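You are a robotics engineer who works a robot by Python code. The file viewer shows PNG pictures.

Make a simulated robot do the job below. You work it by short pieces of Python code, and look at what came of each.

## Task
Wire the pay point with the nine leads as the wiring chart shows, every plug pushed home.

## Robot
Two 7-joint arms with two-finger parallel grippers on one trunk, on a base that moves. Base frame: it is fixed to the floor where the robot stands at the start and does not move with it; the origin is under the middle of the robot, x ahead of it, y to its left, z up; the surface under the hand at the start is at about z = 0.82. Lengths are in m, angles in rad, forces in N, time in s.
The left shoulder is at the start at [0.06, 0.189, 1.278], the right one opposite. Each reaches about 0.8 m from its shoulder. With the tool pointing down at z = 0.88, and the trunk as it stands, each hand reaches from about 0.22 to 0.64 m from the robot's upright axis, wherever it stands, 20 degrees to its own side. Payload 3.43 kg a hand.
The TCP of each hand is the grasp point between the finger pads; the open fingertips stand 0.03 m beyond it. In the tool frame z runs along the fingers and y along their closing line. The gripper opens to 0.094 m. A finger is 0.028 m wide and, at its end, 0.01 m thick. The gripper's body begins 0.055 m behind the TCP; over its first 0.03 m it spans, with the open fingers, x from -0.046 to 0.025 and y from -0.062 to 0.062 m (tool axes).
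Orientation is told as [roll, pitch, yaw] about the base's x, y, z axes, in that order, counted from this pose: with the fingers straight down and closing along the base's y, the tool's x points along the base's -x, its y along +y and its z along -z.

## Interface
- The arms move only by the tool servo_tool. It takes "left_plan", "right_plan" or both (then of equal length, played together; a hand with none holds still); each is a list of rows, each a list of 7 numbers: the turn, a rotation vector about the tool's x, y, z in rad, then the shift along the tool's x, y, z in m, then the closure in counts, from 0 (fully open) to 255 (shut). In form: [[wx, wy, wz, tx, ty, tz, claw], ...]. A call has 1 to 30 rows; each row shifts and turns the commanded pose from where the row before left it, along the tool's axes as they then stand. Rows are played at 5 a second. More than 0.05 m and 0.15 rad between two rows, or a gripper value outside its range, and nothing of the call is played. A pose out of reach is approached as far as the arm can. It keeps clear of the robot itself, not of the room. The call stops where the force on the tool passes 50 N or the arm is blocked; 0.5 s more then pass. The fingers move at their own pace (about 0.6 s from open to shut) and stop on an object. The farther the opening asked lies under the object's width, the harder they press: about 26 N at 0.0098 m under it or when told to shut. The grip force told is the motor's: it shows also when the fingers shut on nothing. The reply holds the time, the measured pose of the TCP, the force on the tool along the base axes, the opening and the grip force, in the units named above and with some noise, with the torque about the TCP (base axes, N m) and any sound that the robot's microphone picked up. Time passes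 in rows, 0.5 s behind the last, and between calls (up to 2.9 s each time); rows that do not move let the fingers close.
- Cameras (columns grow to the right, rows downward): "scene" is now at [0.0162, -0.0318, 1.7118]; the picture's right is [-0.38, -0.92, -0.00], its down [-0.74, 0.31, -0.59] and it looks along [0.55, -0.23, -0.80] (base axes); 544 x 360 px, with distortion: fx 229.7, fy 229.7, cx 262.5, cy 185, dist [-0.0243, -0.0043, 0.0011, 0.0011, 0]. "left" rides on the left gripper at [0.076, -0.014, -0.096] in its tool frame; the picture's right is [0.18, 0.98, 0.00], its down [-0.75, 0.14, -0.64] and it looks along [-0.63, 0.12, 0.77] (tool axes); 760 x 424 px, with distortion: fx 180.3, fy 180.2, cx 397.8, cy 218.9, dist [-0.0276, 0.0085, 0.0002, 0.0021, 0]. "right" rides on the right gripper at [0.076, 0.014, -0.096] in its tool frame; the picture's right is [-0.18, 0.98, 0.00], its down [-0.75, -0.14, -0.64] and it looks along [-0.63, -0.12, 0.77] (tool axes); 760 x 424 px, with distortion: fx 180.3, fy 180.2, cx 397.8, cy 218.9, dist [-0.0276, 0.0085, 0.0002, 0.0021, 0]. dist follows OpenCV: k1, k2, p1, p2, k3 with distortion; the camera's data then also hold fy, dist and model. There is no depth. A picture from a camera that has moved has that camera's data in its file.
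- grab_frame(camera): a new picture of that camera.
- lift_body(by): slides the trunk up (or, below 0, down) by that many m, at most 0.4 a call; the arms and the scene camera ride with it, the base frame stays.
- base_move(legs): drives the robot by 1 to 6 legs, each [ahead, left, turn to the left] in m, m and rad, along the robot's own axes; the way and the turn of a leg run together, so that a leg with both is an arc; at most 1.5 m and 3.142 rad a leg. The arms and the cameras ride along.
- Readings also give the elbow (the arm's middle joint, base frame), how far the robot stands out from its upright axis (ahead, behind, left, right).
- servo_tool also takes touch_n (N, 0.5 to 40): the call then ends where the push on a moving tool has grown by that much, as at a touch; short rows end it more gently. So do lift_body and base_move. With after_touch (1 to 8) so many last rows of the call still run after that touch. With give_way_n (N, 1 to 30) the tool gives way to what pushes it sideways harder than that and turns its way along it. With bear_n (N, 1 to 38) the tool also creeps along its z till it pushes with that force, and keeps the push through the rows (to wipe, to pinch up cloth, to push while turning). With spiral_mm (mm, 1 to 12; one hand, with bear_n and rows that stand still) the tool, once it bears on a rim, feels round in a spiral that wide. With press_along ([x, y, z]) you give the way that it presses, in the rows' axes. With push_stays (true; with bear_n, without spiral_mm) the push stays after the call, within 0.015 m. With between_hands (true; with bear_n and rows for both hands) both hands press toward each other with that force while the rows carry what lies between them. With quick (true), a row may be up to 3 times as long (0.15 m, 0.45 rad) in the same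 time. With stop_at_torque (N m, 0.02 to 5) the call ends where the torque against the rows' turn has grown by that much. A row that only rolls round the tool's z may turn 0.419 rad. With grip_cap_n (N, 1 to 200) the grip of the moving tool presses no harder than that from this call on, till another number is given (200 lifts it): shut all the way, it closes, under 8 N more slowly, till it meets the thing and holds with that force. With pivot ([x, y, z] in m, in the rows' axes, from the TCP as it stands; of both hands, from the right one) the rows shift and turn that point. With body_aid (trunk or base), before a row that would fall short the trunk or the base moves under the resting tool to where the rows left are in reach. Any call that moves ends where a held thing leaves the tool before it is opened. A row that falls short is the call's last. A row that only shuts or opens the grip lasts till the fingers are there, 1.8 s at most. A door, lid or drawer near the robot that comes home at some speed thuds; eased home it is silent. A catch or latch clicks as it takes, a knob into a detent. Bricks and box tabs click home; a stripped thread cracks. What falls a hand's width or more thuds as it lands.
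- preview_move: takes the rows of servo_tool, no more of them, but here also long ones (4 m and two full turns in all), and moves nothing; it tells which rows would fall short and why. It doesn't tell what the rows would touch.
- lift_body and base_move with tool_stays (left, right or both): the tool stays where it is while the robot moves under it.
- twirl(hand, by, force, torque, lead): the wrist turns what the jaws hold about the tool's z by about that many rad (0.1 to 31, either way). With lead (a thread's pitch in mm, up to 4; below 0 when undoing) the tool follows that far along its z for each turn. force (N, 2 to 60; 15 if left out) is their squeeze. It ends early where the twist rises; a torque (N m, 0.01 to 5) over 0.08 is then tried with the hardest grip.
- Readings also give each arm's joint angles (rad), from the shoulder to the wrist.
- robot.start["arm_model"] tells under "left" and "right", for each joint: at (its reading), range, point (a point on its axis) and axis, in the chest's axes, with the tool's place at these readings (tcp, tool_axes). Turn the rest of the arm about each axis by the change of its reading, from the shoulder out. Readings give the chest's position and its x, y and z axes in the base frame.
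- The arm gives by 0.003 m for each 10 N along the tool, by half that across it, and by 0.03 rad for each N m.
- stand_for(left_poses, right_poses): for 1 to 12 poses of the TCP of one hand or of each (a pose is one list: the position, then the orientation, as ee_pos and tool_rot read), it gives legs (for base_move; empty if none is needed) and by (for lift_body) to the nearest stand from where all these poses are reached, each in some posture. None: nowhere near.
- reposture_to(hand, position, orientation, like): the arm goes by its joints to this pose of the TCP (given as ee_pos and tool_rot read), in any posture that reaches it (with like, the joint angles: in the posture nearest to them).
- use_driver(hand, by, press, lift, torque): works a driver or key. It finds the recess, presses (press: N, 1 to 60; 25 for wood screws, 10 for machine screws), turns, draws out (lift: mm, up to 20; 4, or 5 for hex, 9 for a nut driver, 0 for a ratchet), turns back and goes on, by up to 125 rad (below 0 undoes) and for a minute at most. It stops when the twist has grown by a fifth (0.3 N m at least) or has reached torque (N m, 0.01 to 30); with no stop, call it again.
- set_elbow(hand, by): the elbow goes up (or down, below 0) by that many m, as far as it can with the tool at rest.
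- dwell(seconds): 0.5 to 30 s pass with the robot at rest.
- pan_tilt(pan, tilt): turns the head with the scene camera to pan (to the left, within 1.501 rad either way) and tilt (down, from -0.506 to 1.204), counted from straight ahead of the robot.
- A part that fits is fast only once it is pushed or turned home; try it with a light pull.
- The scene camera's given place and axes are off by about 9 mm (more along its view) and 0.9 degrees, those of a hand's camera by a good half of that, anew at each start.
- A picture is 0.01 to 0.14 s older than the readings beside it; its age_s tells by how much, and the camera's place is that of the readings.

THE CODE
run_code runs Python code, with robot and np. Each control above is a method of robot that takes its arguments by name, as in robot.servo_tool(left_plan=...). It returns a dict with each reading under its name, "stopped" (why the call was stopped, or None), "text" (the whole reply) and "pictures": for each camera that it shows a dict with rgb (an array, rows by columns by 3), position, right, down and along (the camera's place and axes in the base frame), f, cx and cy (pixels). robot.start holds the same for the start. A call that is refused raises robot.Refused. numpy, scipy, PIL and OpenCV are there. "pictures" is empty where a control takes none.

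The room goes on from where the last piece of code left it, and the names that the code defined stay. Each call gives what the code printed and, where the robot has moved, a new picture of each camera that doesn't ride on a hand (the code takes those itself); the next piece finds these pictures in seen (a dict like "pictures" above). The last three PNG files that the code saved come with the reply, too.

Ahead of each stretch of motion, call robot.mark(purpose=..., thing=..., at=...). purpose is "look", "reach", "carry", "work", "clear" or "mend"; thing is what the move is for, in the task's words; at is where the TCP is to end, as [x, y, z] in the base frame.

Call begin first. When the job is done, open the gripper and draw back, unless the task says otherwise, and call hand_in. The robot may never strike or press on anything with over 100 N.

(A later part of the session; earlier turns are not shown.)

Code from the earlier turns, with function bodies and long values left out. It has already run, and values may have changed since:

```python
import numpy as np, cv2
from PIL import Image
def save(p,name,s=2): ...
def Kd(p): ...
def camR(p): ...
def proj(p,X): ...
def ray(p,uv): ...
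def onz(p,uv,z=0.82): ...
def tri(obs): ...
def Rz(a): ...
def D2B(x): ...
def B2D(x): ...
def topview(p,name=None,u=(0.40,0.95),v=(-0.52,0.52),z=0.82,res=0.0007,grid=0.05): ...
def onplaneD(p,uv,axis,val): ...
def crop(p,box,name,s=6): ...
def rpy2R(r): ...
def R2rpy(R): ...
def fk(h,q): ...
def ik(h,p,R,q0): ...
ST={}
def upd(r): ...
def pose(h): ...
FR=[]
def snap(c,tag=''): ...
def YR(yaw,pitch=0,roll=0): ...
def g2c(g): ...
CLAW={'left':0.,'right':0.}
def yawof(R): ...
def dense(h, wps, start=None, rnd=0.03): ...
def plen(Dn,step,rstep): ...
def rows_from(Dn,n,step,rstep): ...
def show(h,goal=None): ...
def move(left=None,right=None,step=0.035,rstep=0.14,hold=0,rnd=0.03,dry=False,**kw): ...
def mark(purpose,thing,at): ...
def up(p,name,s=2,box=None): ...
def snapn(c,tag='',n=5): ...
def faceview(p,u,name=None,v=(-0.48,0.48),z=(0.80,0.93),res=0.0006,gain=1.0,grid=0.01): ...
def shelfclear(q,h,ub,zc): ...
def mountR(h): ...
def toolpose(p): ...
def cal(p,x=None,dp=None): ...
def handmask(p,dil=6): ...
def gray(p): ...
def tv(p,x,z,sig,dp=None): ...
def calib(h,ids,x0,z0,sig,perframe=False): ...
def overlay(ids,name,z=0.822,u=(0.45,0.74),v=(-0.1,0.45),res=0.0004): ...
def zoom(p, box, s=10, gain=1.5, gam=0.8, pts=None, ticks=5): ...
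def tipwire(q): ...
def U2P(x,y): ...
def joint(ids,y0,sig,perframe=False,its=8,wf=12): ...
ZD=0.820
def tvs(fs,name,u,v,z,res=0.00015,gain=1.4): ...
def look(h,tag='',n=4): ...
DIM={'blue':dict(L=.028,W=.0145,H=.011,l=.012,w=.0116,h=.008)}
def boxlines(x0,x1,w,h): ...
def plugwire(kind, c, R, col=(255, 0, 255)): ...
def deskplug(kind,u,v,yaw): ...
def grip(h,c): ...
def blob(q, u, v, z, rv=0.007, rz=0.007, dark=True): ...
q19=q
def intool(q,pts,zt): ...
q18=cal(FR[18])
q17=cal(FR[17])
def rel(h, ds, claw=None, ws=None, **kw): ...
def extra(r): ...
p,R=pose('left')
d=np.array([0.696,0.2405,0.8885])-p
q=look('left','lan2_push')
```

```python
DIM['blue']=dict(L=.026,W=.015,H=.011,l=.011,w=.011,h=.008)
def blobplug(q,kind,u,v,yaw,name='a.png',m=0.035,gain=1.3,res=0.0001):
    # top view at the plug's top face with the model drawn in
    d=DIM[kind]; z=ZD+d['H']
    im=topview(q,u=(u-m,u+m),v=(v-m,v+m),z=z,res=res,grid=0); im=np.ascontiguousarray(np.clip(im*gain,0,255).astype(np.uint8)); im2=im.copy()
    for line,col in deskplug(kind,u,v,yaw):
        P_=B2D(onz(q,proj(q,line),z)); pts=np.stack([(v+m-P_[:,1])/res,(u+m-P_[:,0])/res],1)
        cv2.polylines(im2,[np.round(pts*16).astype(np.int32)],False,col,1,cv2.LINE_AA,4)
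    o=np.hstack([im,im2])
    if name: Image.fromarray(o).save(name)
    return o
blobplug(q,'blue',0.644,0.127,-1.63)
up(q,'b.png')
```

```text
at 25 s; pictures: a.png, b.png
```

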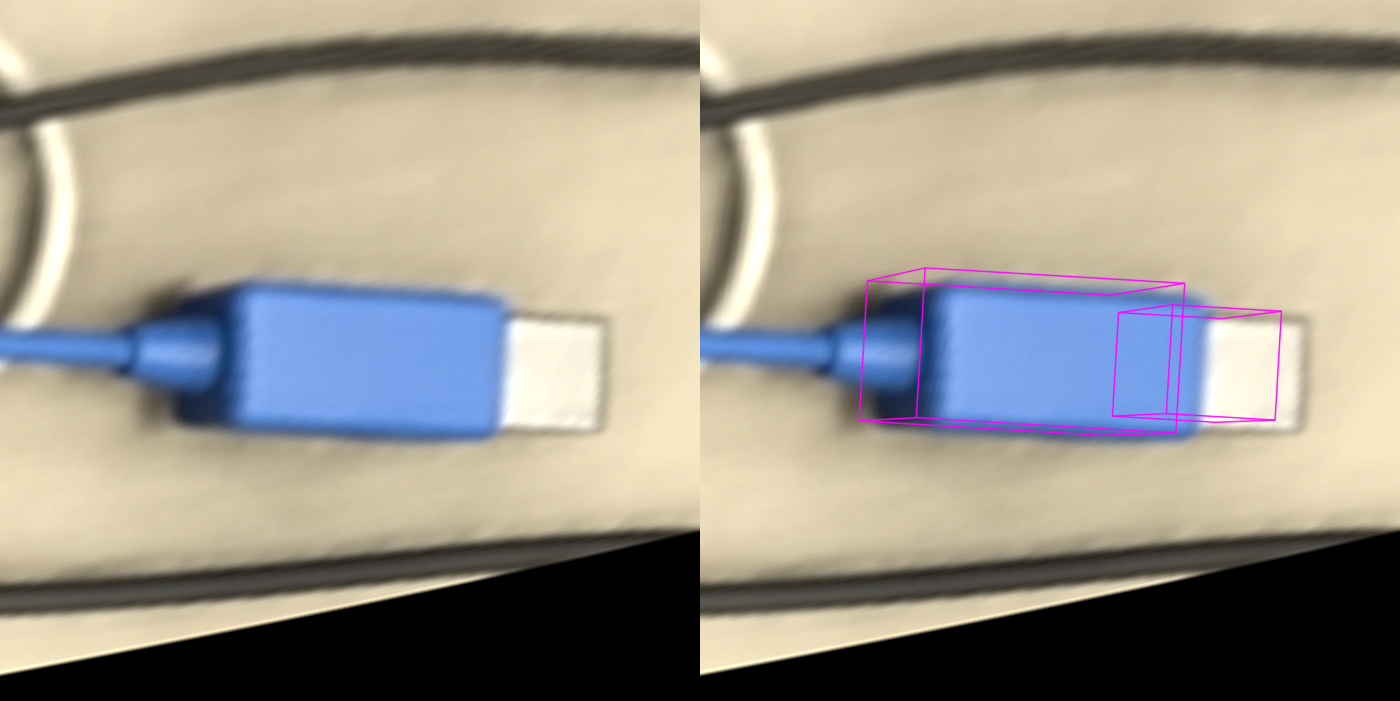

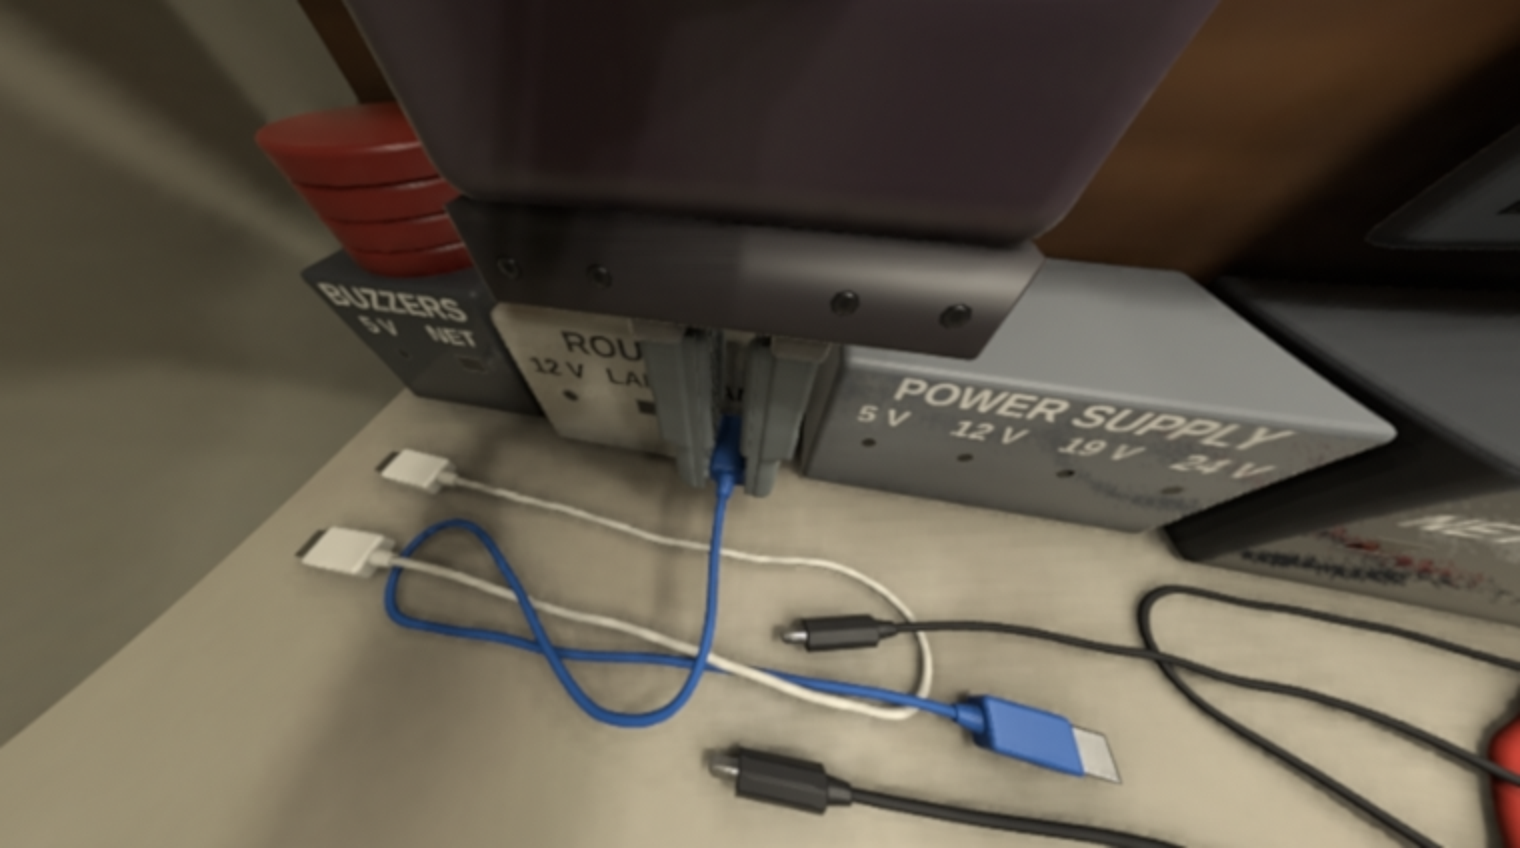

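```python
def gpos(u,v,yaw,back,z): return np.array([u-back*np.cos(yaw),v-back*np.sin(yaw),z])
def release(h,gap,thing,up_=0.018,back=0.006):
    p,R=pose(h); mark('clear',thing,p+[-back,0,up_])
    c=g2c(gap); r=upd(robot.servo_tool(**{h+'_plan':[[0,0,0,0,0,0,c]]})); CLAW[h]=c; extra(r)
    ST[h+'_ee_pos']=D2B(p)
    return [(p+[-back*0.3,0,up_],R,c)]
def inhand(q,name=None,gain=1.6,pts=None,s=10):
    box=(335,180,400,260) if q['cam']=='left' else (325,180,390,260)
    o=zoom(q,box,s=s,gain=gain,gam=1,pts=pts)
    if name: Image.fromarray(o).save(name)
    return o
w=release('left',0.024,'blue plug in ROUTER LAN 2')
g=gpos(0.6432,0.1255,-1.63,0.006,0.8545)
mark('reach','the other plug of the blue lead',g)
r=move(w+[([0.68,0.215,0.912],YR(-0.4),None),(g+[0,0,0.04],YR(-1.63),None),(g+[0,0,0.018],None,None)],step=0.03,rnd=0.02)
q=look('left','b1near_hover'); show('left')
blobplug(q,'blue',0.6432,0.1255,-1.63); up(q,'b.png')
```

```text
left: p=[0.6428 0.1321 0.873 ] rpy=[-0.004 -0.002 -1.629] F=[ 0.1 -0.1 -0.2] M=[-0.01 -0.    0.  ] gap=0.0242 gf=0.2 err_mm=[-0.8  0.6  0.5]
left: p=[0.6422 0.1338 0.8719] rpy=[-0.0003 -0.0029 -1.6297] F=[ 0.1 -0.1 -0.2] M=[-0.01 -0.    0.  ] gap=0.0242 gf=0.2
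at 29 s; pictures: scene, a.png, b.png
```

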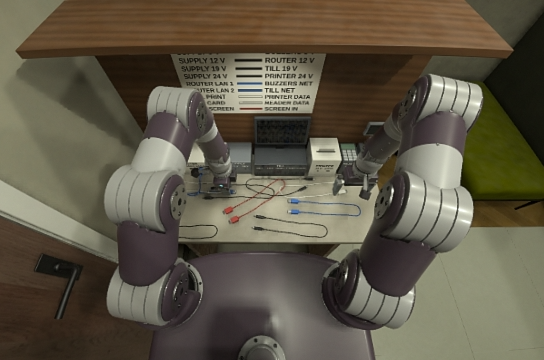

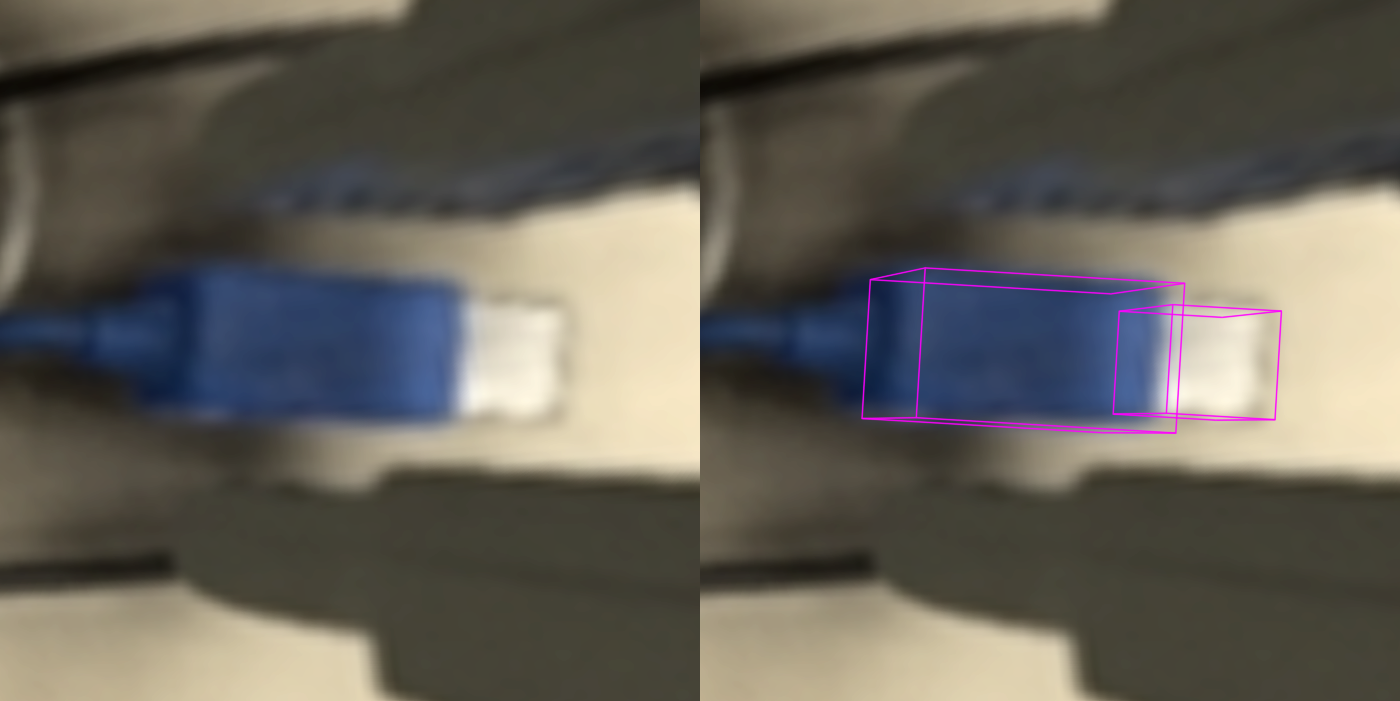

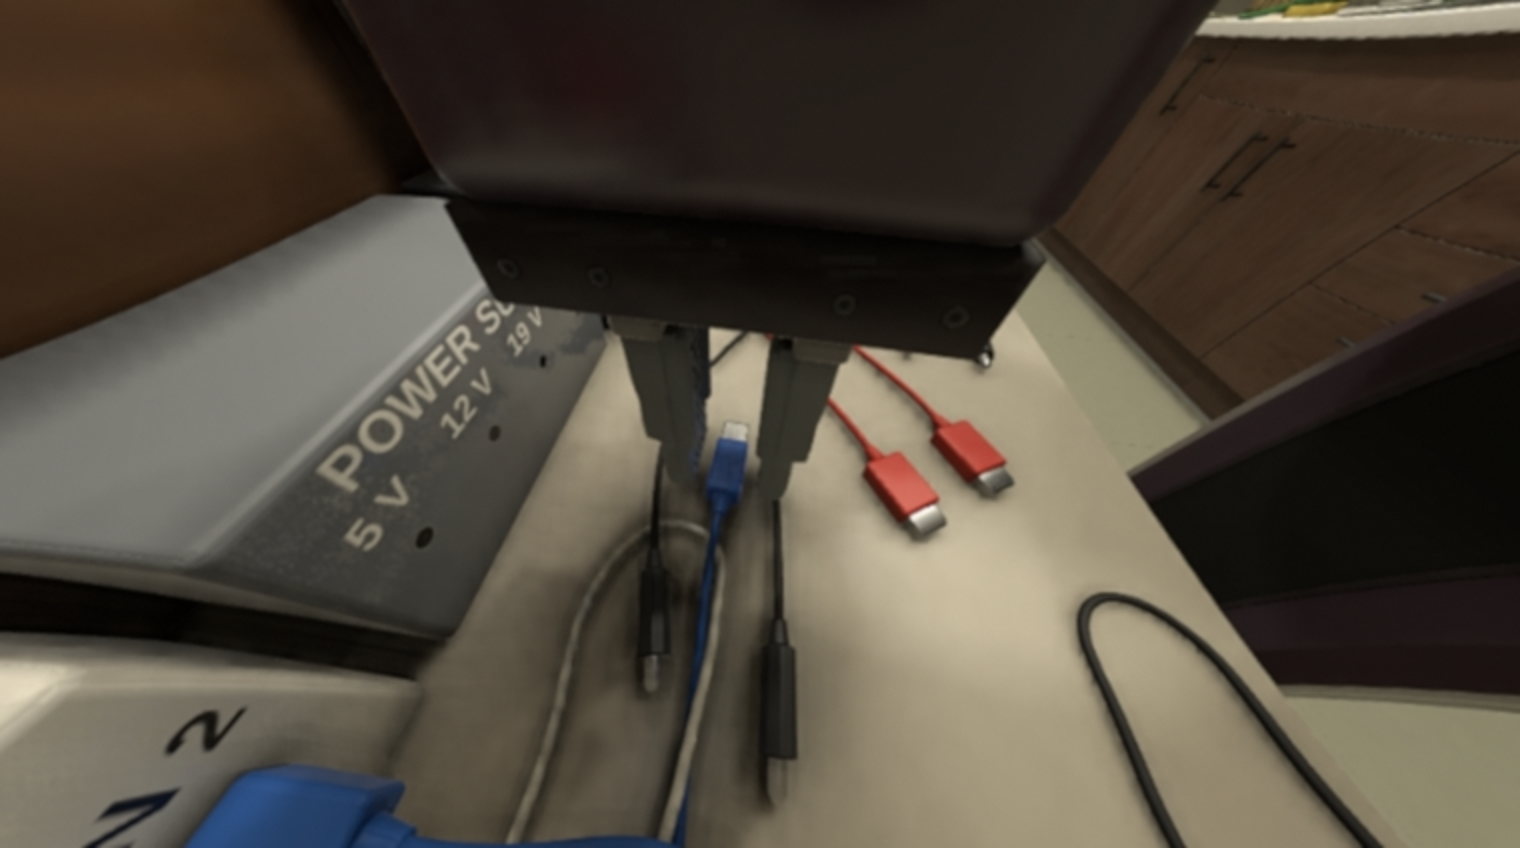

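```python
def descend(h,g,yaw,thing,close=True,touch=4,claw=None):
    p,R=pose(h); mark('reach',thing,g)
    mid=np.r_[g[:2],g[2]+0.55*(p[2]-g[2])]
    r=move(**{h:[(mid,YR(yaw),claw),(g,None,None)]},step=0.007,rnd=0.004,touch_n=touch)
    e1=pose(h)[0]; q0=look(h,thing+' down'); show(h)
    if close and not r['stopped']:
        grip(h,255); e2=pose(h)[0]; q1=look(h,thing+' grip'); show(h)
        GZ[h]=np.mean([e1[2],e2[2],B2D(q0['T'])[2],B2D(q1['T'])[2]]); print('grasp z',GZ[h])
        return q0,q1
    return q0,q0
GZ={}
q0,q1=descend('left',gpos(0.6438,0.128,-1.63,0.0055,0.8545),-1.63,'the other plug of the blue lead')
Image.fromarray(np.hstack([inhand(q0),inhand(q1)])).save('a.png')
Image.fromarray(np.vstack([faceview(cal(FR[i]),0.718,v=(-0.2,0.06),z=(0.81,0.91),res=0.00025,gain=2.2) for i in(12,10,15)])).save('b.png')
```

```text
left: p=[0.6439 0.1327 0.8551] rpy=[-0.003  0.008 -1.63 ] F=[-0.3 -0.3 -0.1] M=[0.   0.02 0.01] gap=0.0242 gf=0.0 err_mm=[-0.2 -0.8  0.6]
left: p=[0.6429 0.1329 0.8568] rpy=[-0.0042  0.0043 -1.6267] F=[-0.3 -0.3 -0.1] M=[0.   0.02 0.01] gap=0.0242 gf=0.0
left: p=[0.6428 0.133  0.8551] rpy=[ 0.005  0.007 -1.629] F=[-0.3 -0.3 -0.5] M=[-0.01  0.02  0.  ] gap=0.0139 gf=26.0
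left: p=[0.6438 0.1334 0.8544] rpy=[ 0.0054  0.0074 -1.6275] F=[-0.3 -0.3 -0.5] M=[-0.01  0.02  0.  ] gap=0.0139 gf=26.0
grasp z 0.8553590331867806
at 31 s; pictures: scene, a.png, b.png
```

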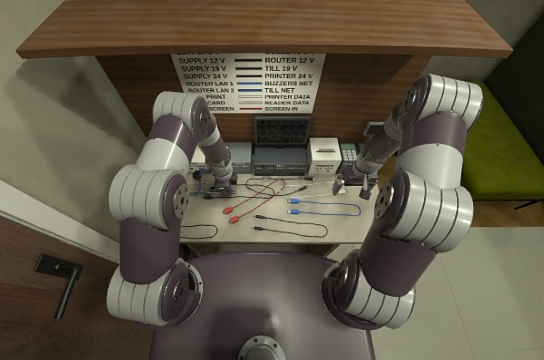

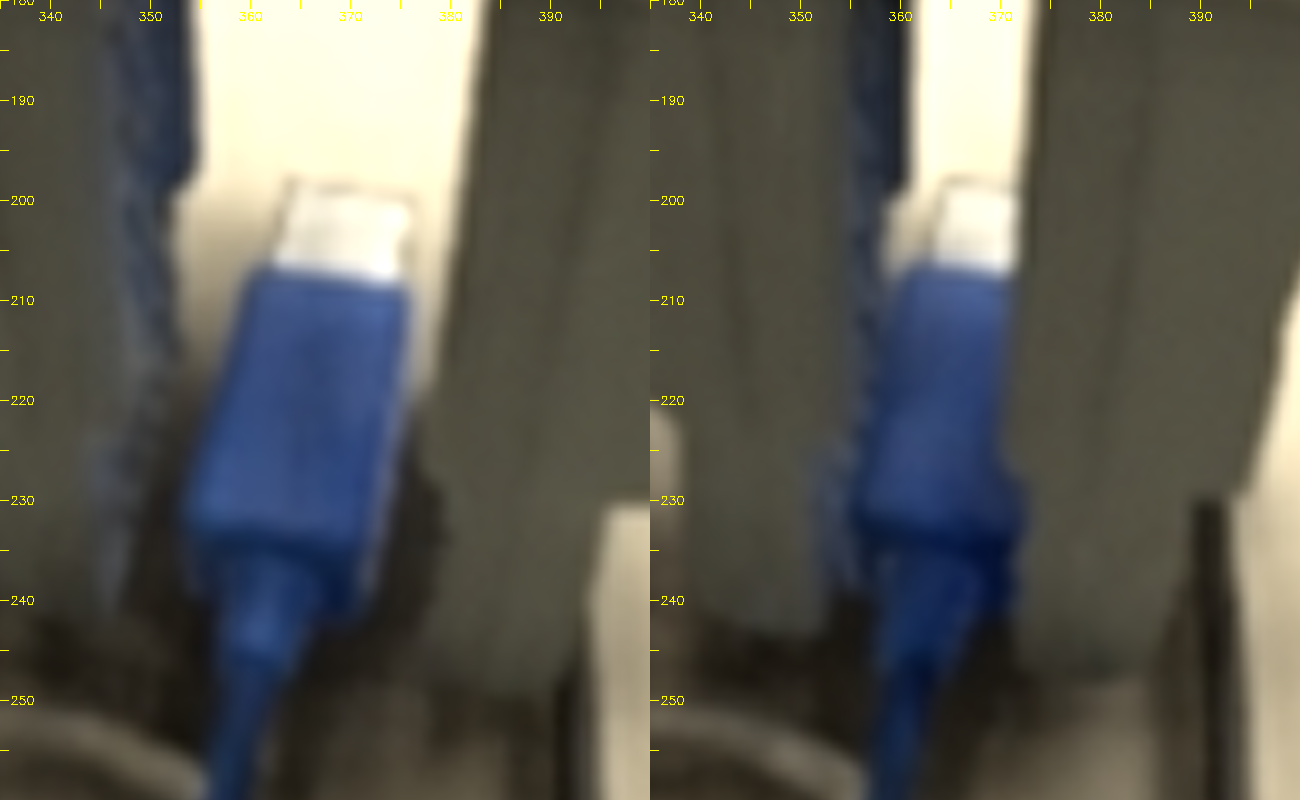

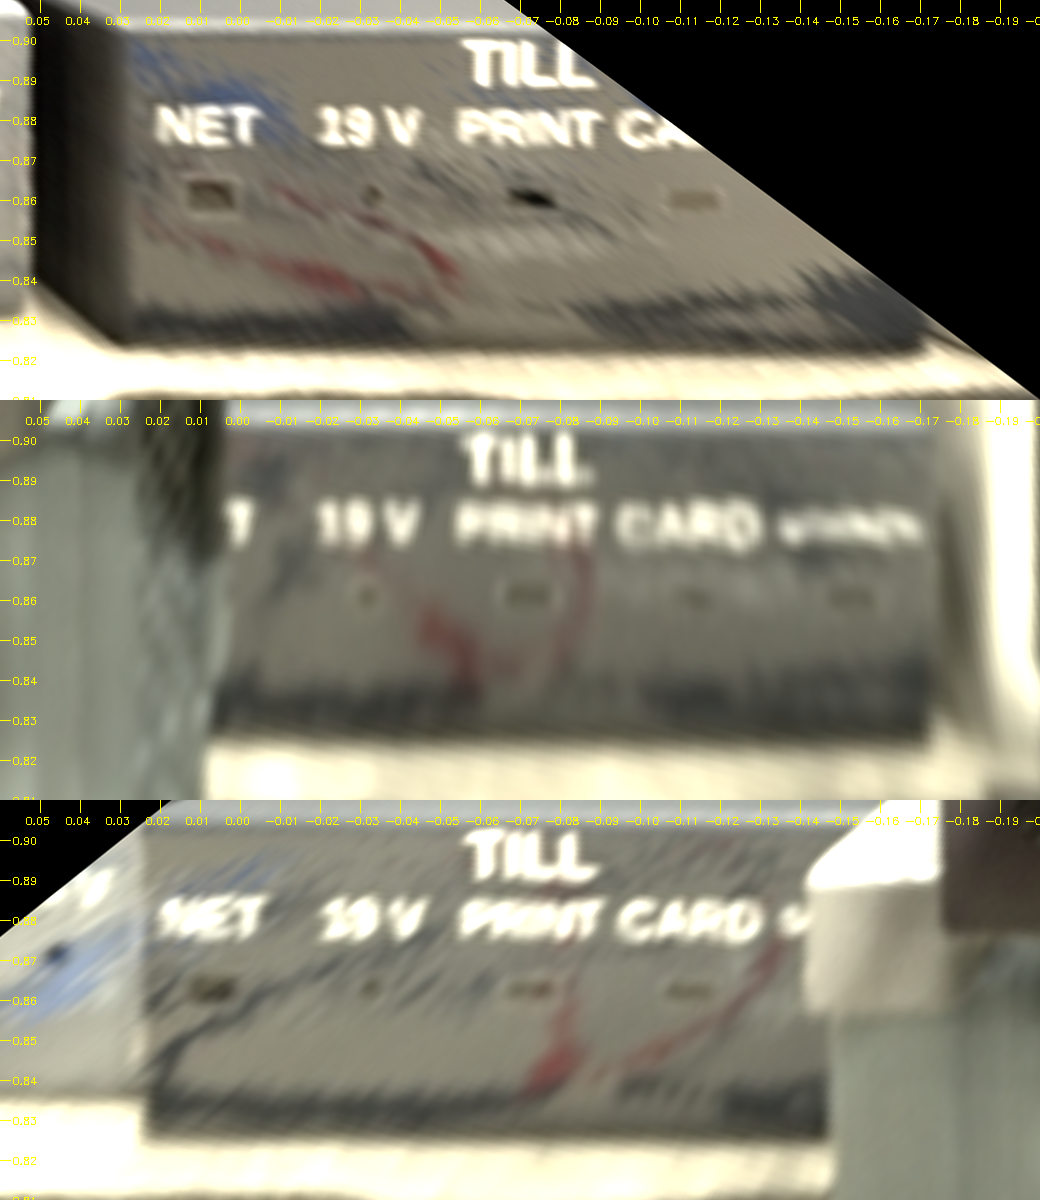

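```python
SOCK={'lan2':(0.7305,0.2405),'lan1':(0.7305,0.2805),'r12':(0.7305,0.3205),
      's5':(0.7305,0.1832),'s12':(0.7305,0.1432),'s19':(0.7305,0.1032),'s24':(0.7305,0.0632),
      'tnet':(0.718,0.007),'t19':(0.718,-0.033),'tprint':(0.718,-0.073),'tcard':(0.718,-0.113),'tscreen':(0.718,-0.153)}
ZS=0.8612
def sockwire(u,v,w,h,col=(0,255,0),z=None):
    z=ZS if z is None else z
    if w==h:
        a=np.linspace(0,2*np.pi,17); return [(D2B(np.stack([np.full(17,u),v+w/2*np.cos(a),z+w/2*np.sin(a)],1)),col)]
    return [(D2B([[u,v+w/2,z+h/2],[u,v-w/2,z+h/2],[u,v-w/2,z-h/2],[u,v+w/2,z-h/2],[u,v+w/2,z+h/2]]),col)]
p,R=pose('left'); T=np.array([0.680,0.007,0.890])
mark('carry','blue lead to TILL NET',T)
r=move([(p+[0,-0.005,0.04],R,255),([0.64,0.03,0.897],YR(-0.35),255),([0.658,0.007,0.890],YR(0),255),(T,YR(0),255)],step=0.025,rnd=0.02)
q=look('left','tnet_standoff'); show('left')
up(q,'a.png'); Image.fromarray(np.hstack([inhand(q,gain=2.5),inhand(q,gain=2.5,pts=sockwire(*SOCK['tnet'],0.012,0.0085))])).save('b.png')
faceview(q,0.718,'c.png',v=(-0.2,0.08),z=(0.81,0.91),res=0.0002,gain=2.2)
```

```text
left: p=[0.6798 0.0066 0.8903] rpy=[-0.007  0.005 -0.002] F=[ 0.6 -0.8 -0.8] M=[ 0.02 -0.01  0.01] gap=0.0139 gf=26.2 err_mm=[-0.2 -0.4  0.3]
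left: p=[0.6782 0.0055 0.891 ] rpy=[-0.0048  0.0043 -0.0028] F=[ 0.6 -0.8 -0.8] M=[ 0.02 -0.01  0.01] gap=0.0139 gf=26.2
at 34 s; pictures: scene, a.png, b.png, c.png
```

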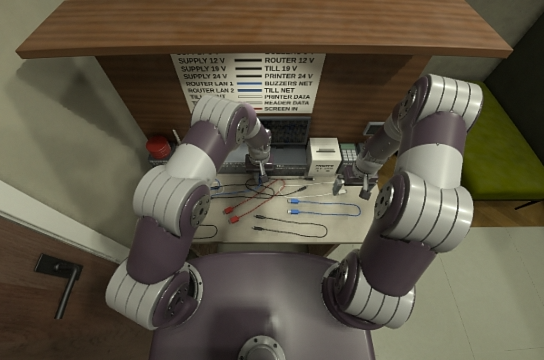

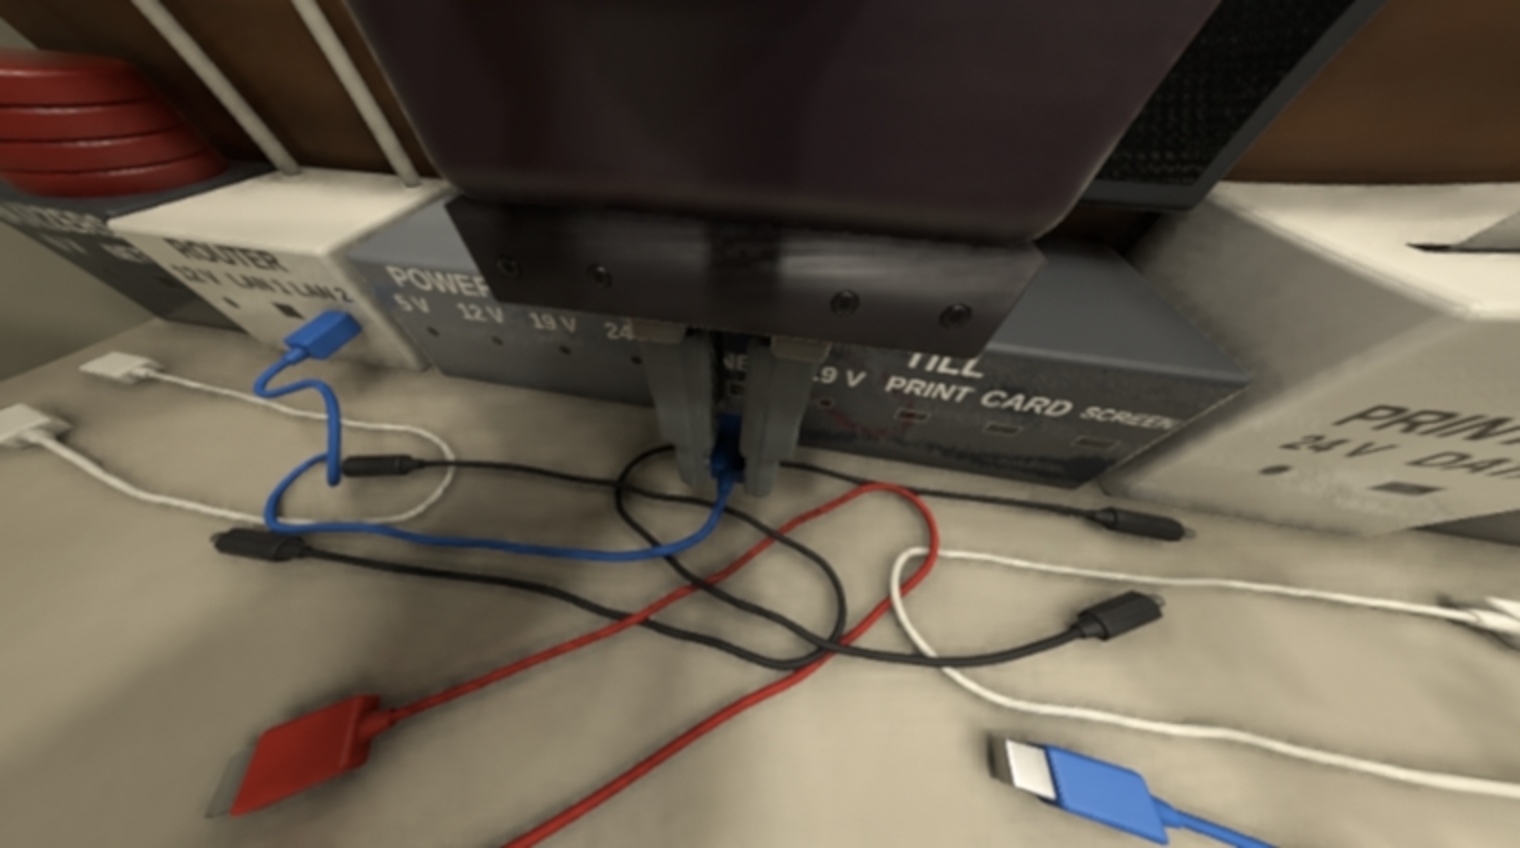

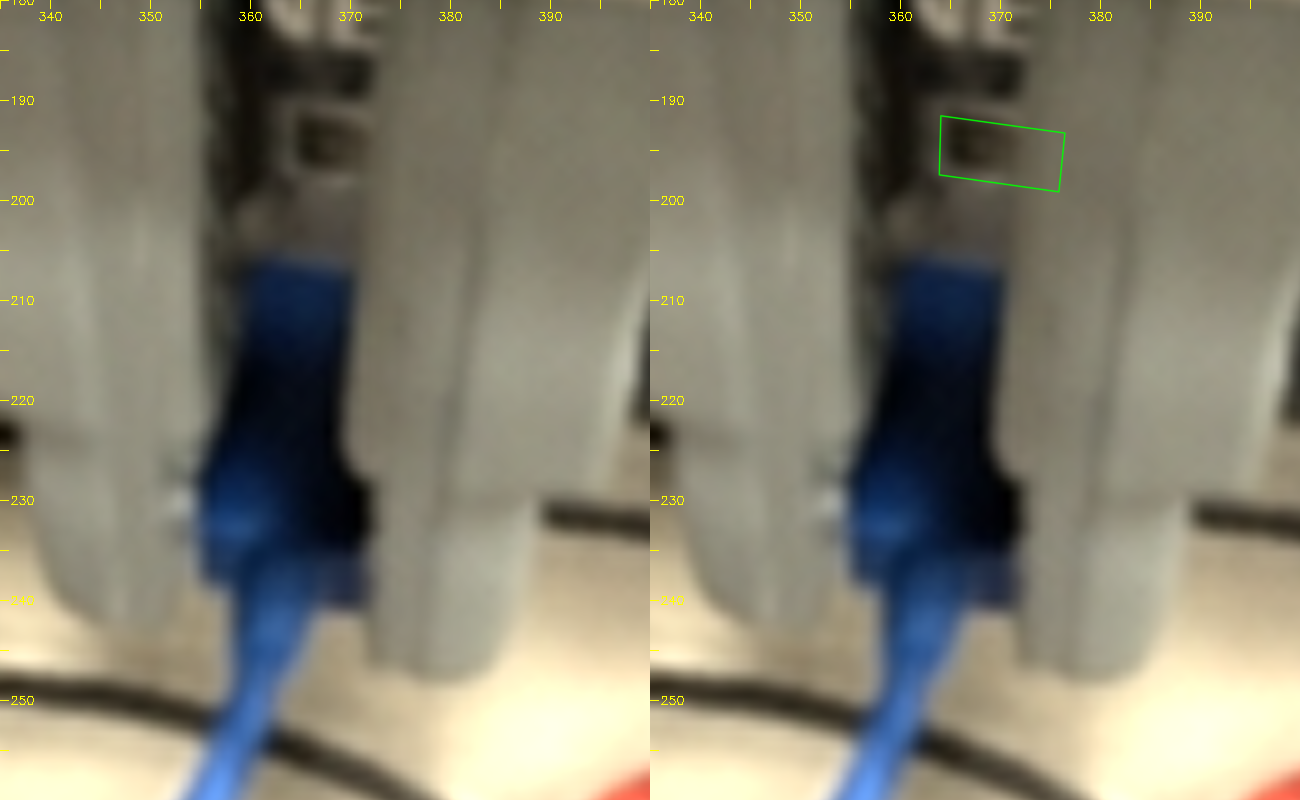

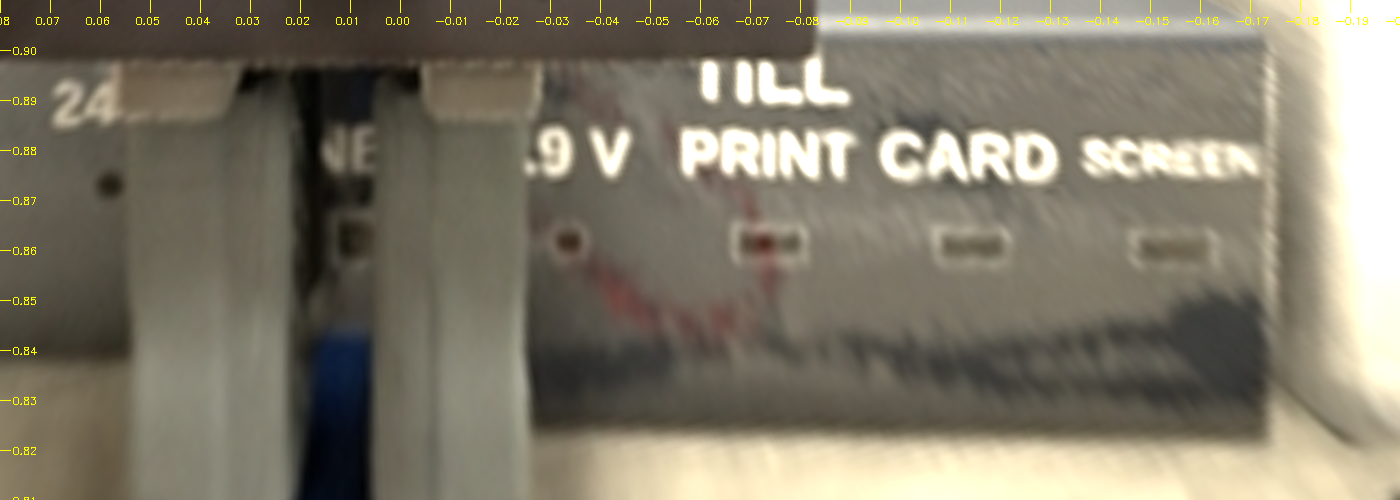

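```python
def push(h,thing,dv,dz,tocontact,depth,touch=12,over=0.0045,stepi=0.0015):
    p,R=pose(h); mark('work',thing,p+[tocontact+depth,dv,dz])
    a=max(tocontact-0.003,0.001); n=int(np.ceil((tocontact+depth+over-a)/stepi))
    r=rel(h,[[a/2,dv/2,dz/2]]*2+[[stepi,0,0]]*n,touch_n=touch)
    print('went',np.round((pose(h)[0]-p)*1000,1),'of',round((tocontact+depth)*1000,1))
    q=look(h,thing); show(h); return q
q=push('left','blue plug into TILL NET',0.0007,-0.0006,0.0078,0.011)
inhand(q,'a.png',gain=2.5)
topview(q,'b.png',u=(0.52,0.76),v=(-0.28,0.44),res=0.0005)
```

```text
>> None | heard: snap
left: p=[0.6997 0.0074 0.8912] rpy=[-0.001  0.014 -0.005] F=[-11.1  -0.7   0.5] M=[-0.04  0.2  -0.05] gap=0.0139 gf=25.6
went [21.5  1.9  0.2] of 18.8
left: p=[0.6988 0.0068 0.8914] rpy=[-0.0011  0.0157 -0.0039] F=[-11.1  -0.7   0.5] M=[-0.04  0.2  -0.05] gap=0.0139 gf=25.6
at 38 s; pictures: scene, a.png, b.png
```

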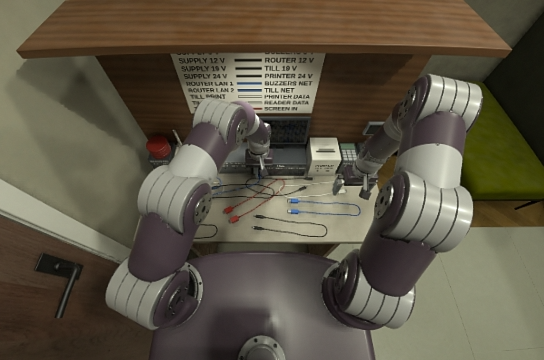

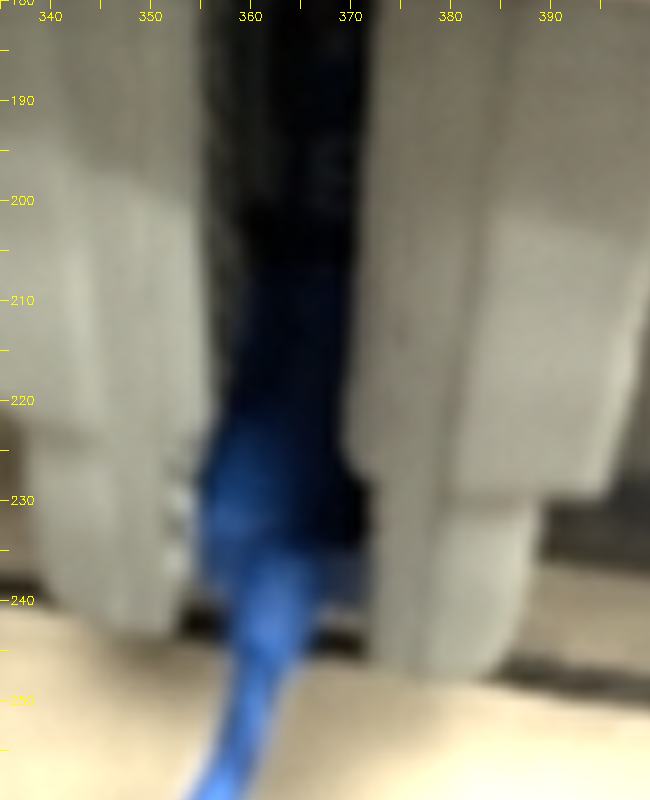

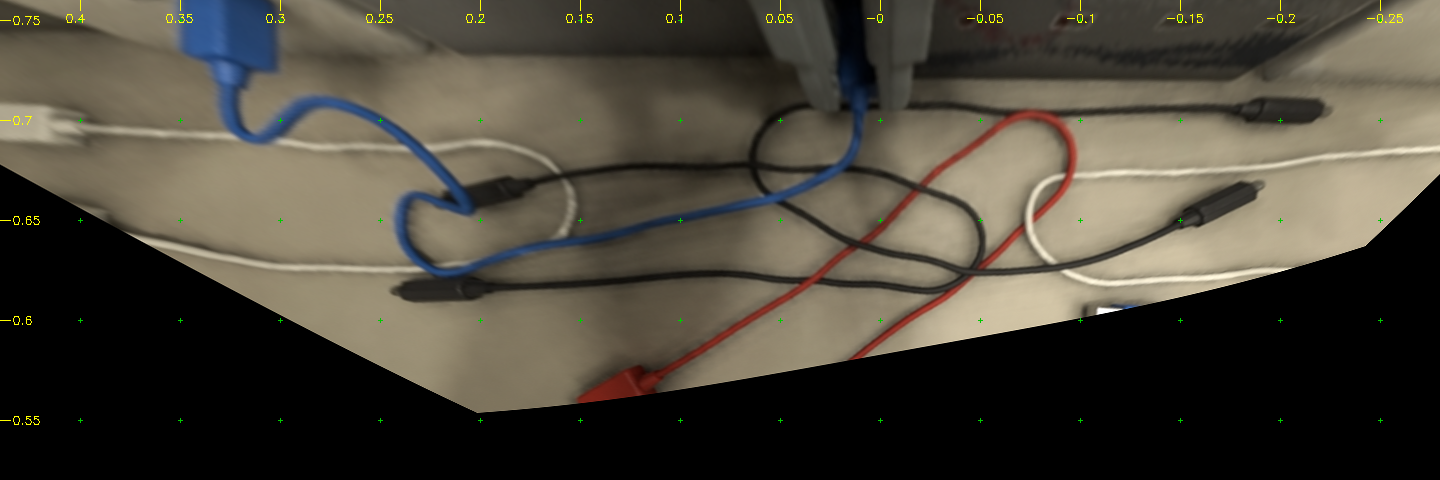

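```python
def tug(h,thing,want=3.0,k=4500):
    F=B2D(ST[h+'_ft_force']); d=(want-F[0])/k
    if d>0.0003:
        mark('work','light pull on '+thing,pose(h)[0]-[d,0,0]); r=rel(h,[[-d/2,0,0]]*2+[[0,0,0]]*2)
tug('left','blue plug in TILL NET')
q=look('left','tnet_done'); qr=look('right','park')
up(qr,'a.png')
Image.fromarray(np.vstack([faceview(x,0.713,v=(-0.47,-0.15),z=(0.81,0.94),res=0.0003,gain=1.3) for x in (cal(FR[-4]),cal(FR[5]),qr)])).save('b.png')
DIM['black']=dict(L=.027,W=.010,H=.010,l=.009,w=.0055,h=.0055)
blobplug(q,'black',0.657,-0.163,-1.12,'c.png')
print([(p['id'],p['tag']) for p in FR[-6:]])
```

```text
left: p=[0.6995 0.0075 0.891 ] rpy=[-0.001  0.008 -0.005] F=[-4.9 -0.5  0.6] M=[-0.02  0.12 -0.02] gap=0.0139 gf=26.1
[(24, 'the other plug of the blue lead down'), (25, 'the other plug of the blue lead grip'), (26, 'tnet_standoff'), (27, 'blue plug into TILL NET'), (28, 'tnet_done'), (29, 'park')]
at 39 s; pictures: scene, a.png, b.png, c.png
```

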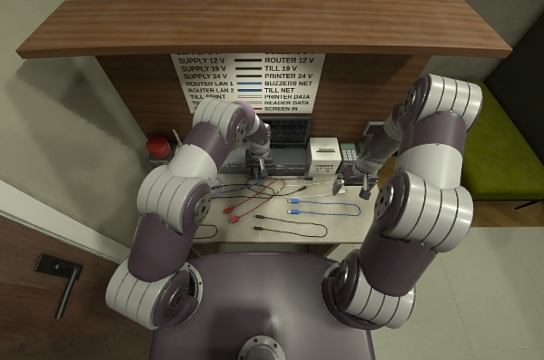

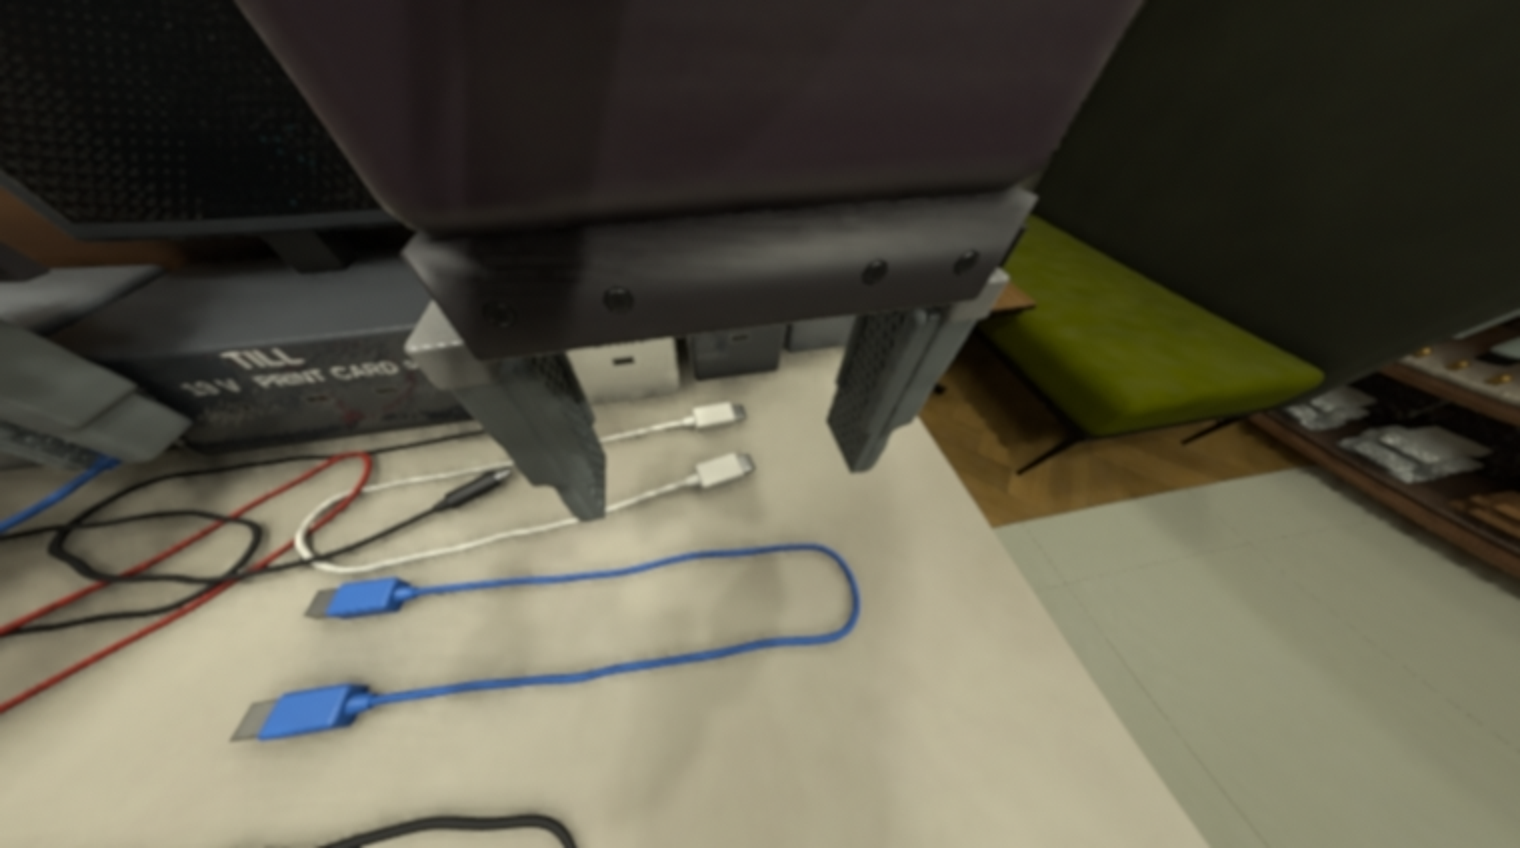

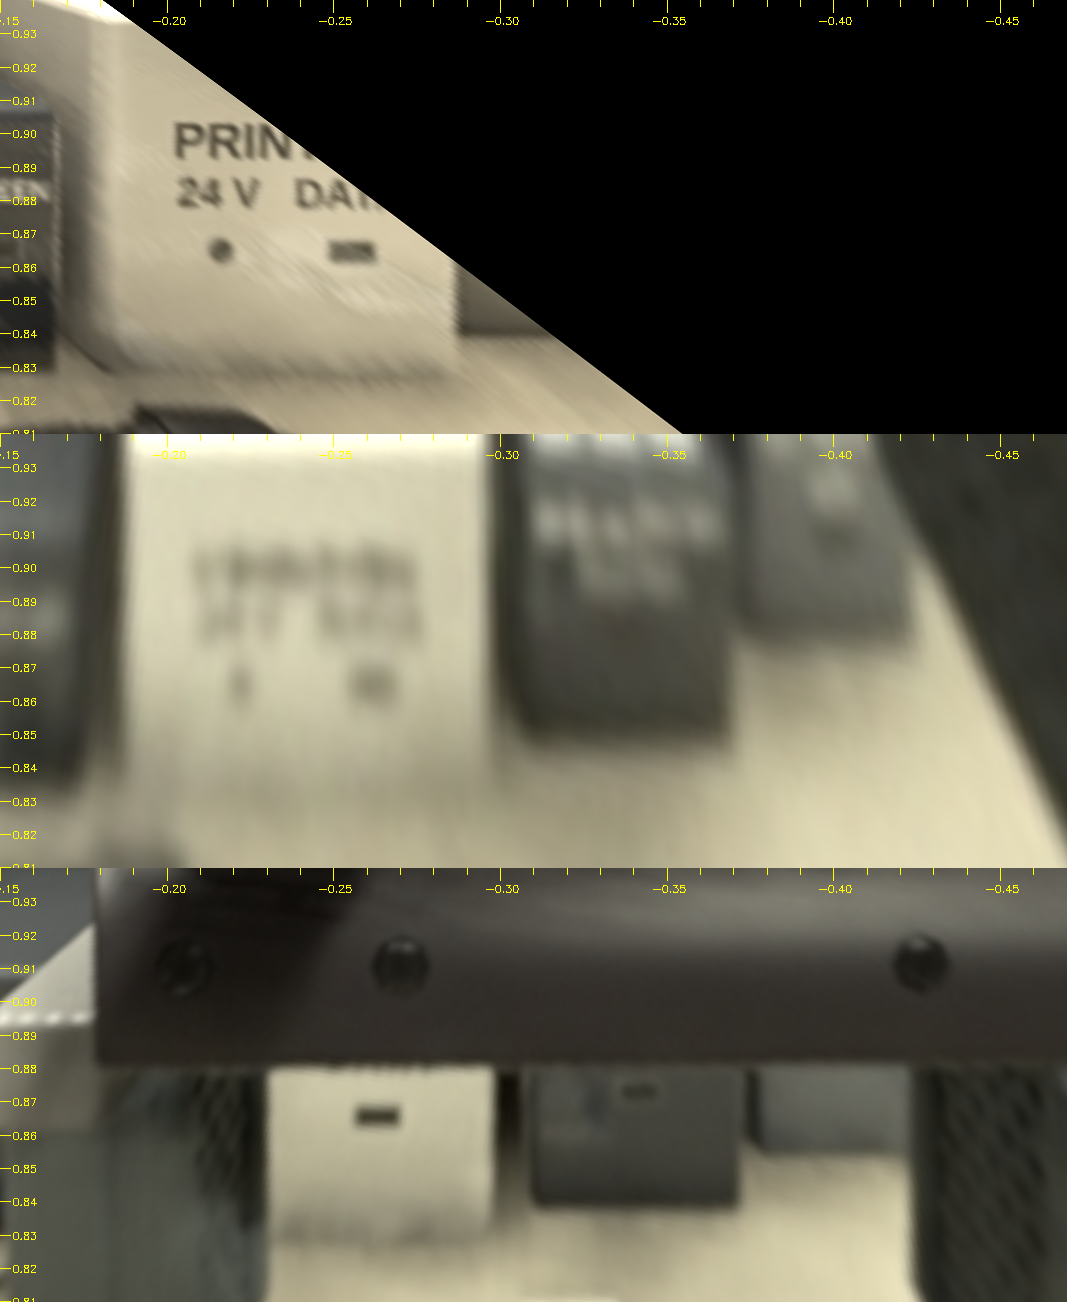

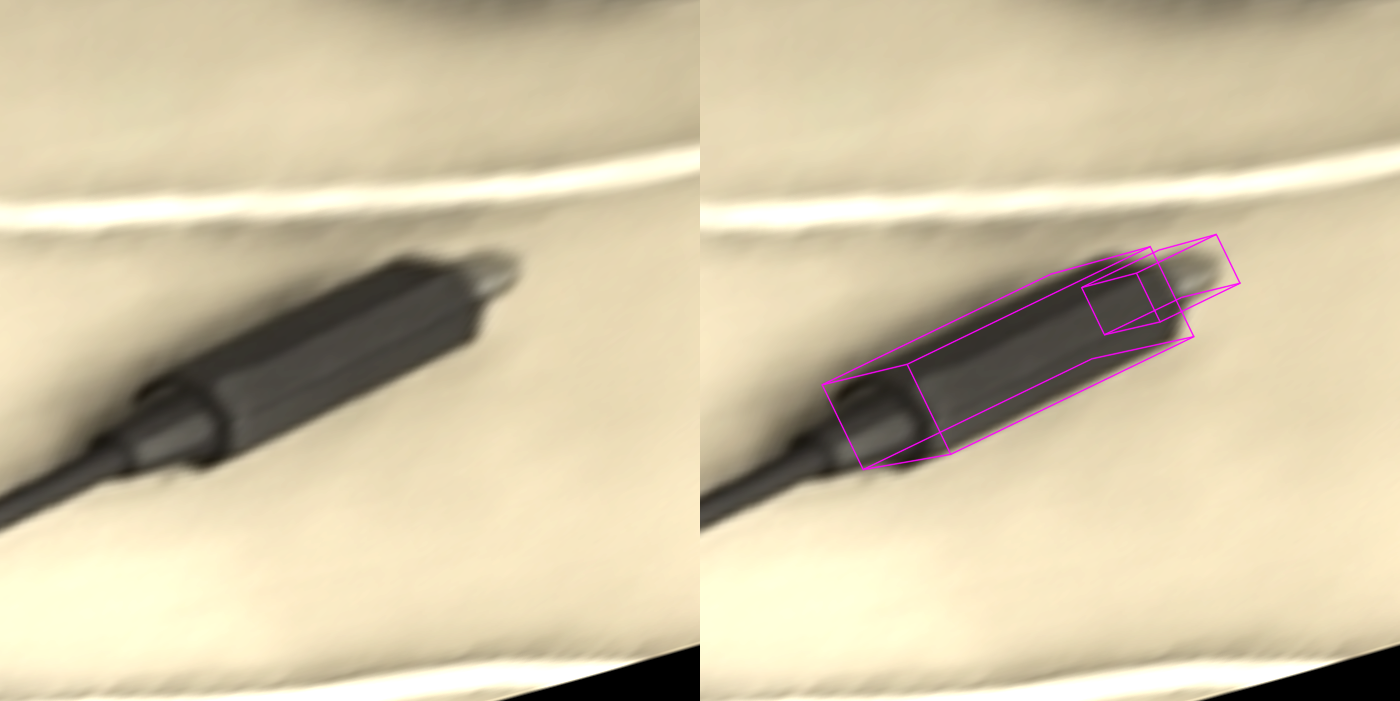

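```python
def tug(h,thing,want=3.0,k=2000):
    F=B2D(ST[h+'_ft_force']); d=(want-F[0])/k
    if d>0.0004:
        mark('work','light pull on '+thing,pose(h)[0]-[d,0,0]); r=rel(h,[[-d/2,0,0]]*2+[[0,0,0]]*2)
tug('left','blue plug in TILL NET')
q=look('left','tnet_done'); show('left')
w=release('left',0.022,'blue plug in TILL NET')
g=gpos(0.657,-0.163,-1.12,0.006,0.852)
WL=w+[([0.675,-0.03,0.912],YR(-0.25),None),(g+[-0.003,0.005,0.05],YR(-1.12),g2c(0.018)),(g+[0,0,0.018],None,None)]
WR=[([0.60,-0.385,0.93],YR(0),0)]
move(WL,WR,step=0.03,rnd=0.02,dry=True)
```

```text
left: p=[0.6994 0.0074 0.8908] rpy=[-0.002  0.003 -0.004] F=[ 1.8 -0.4 -0.9] M=[ 0.01 -0.01 -0.01] gap=0.0139 gf=25.4
left: p=[0.6973 0.0062 0.8908] rpy=[-0.0039 -0.0006 -0.0037] F=[ 1.8 -0.4 -0.9] M=[ 0.01 -0.01 -0.01] gap=0.0139 gf=25.4
12 rows
every row is in reach
at 40 s; pictures: scene
```

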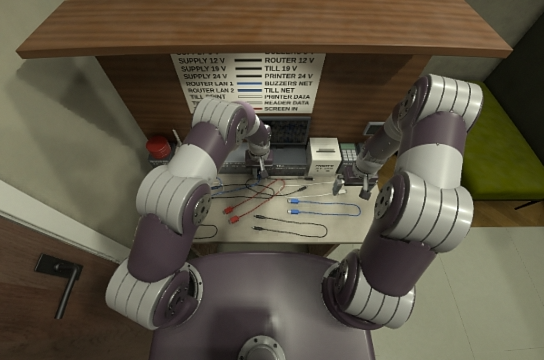

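```python
mark('reach','a plug of the black lead by the till',g)
r=move(WL,WR,step=0.03,rnd=0.02)
q=look('left','k2near_hover'); show('left'); qr=look('right','park2')
blobplug(q,'black',0.657,-0.163,-1.12,'a.png'); up(q,'b.png'); up(qr,'c.png')
```

```text
left: p=[ 0.6539 -0.1554  0.8704] rpy=[-0.001 -0.003 -1.114] F=[-0.  -0.4 -0.4] M=[-0.02  0.04  0.01] gap=0.0184 gf=0.0 err_mm=[-0.5  2.2  0.4]
right: p=[ 0.6    -0.3847  0.9273] rpy=[-0.    -0.005 -0.003] F=[ 1.2  0.  -0.3] M=[-0.04 -0.02  0.  ] gap=0.0938 gf=0.0 err_mm=[-0.   0.3 -2.7]
left: p=[ 0.6537 -0.1553  0.8716] rpy=[-0.0003 -0.0026 -1.1133] F=[-0.  -0.4 -0.4] M=[-0.02  0.04  0.01] gap=0.0184 gf=0.0
at 43 s; pictures: scene, a.png, b.png, c.png
```

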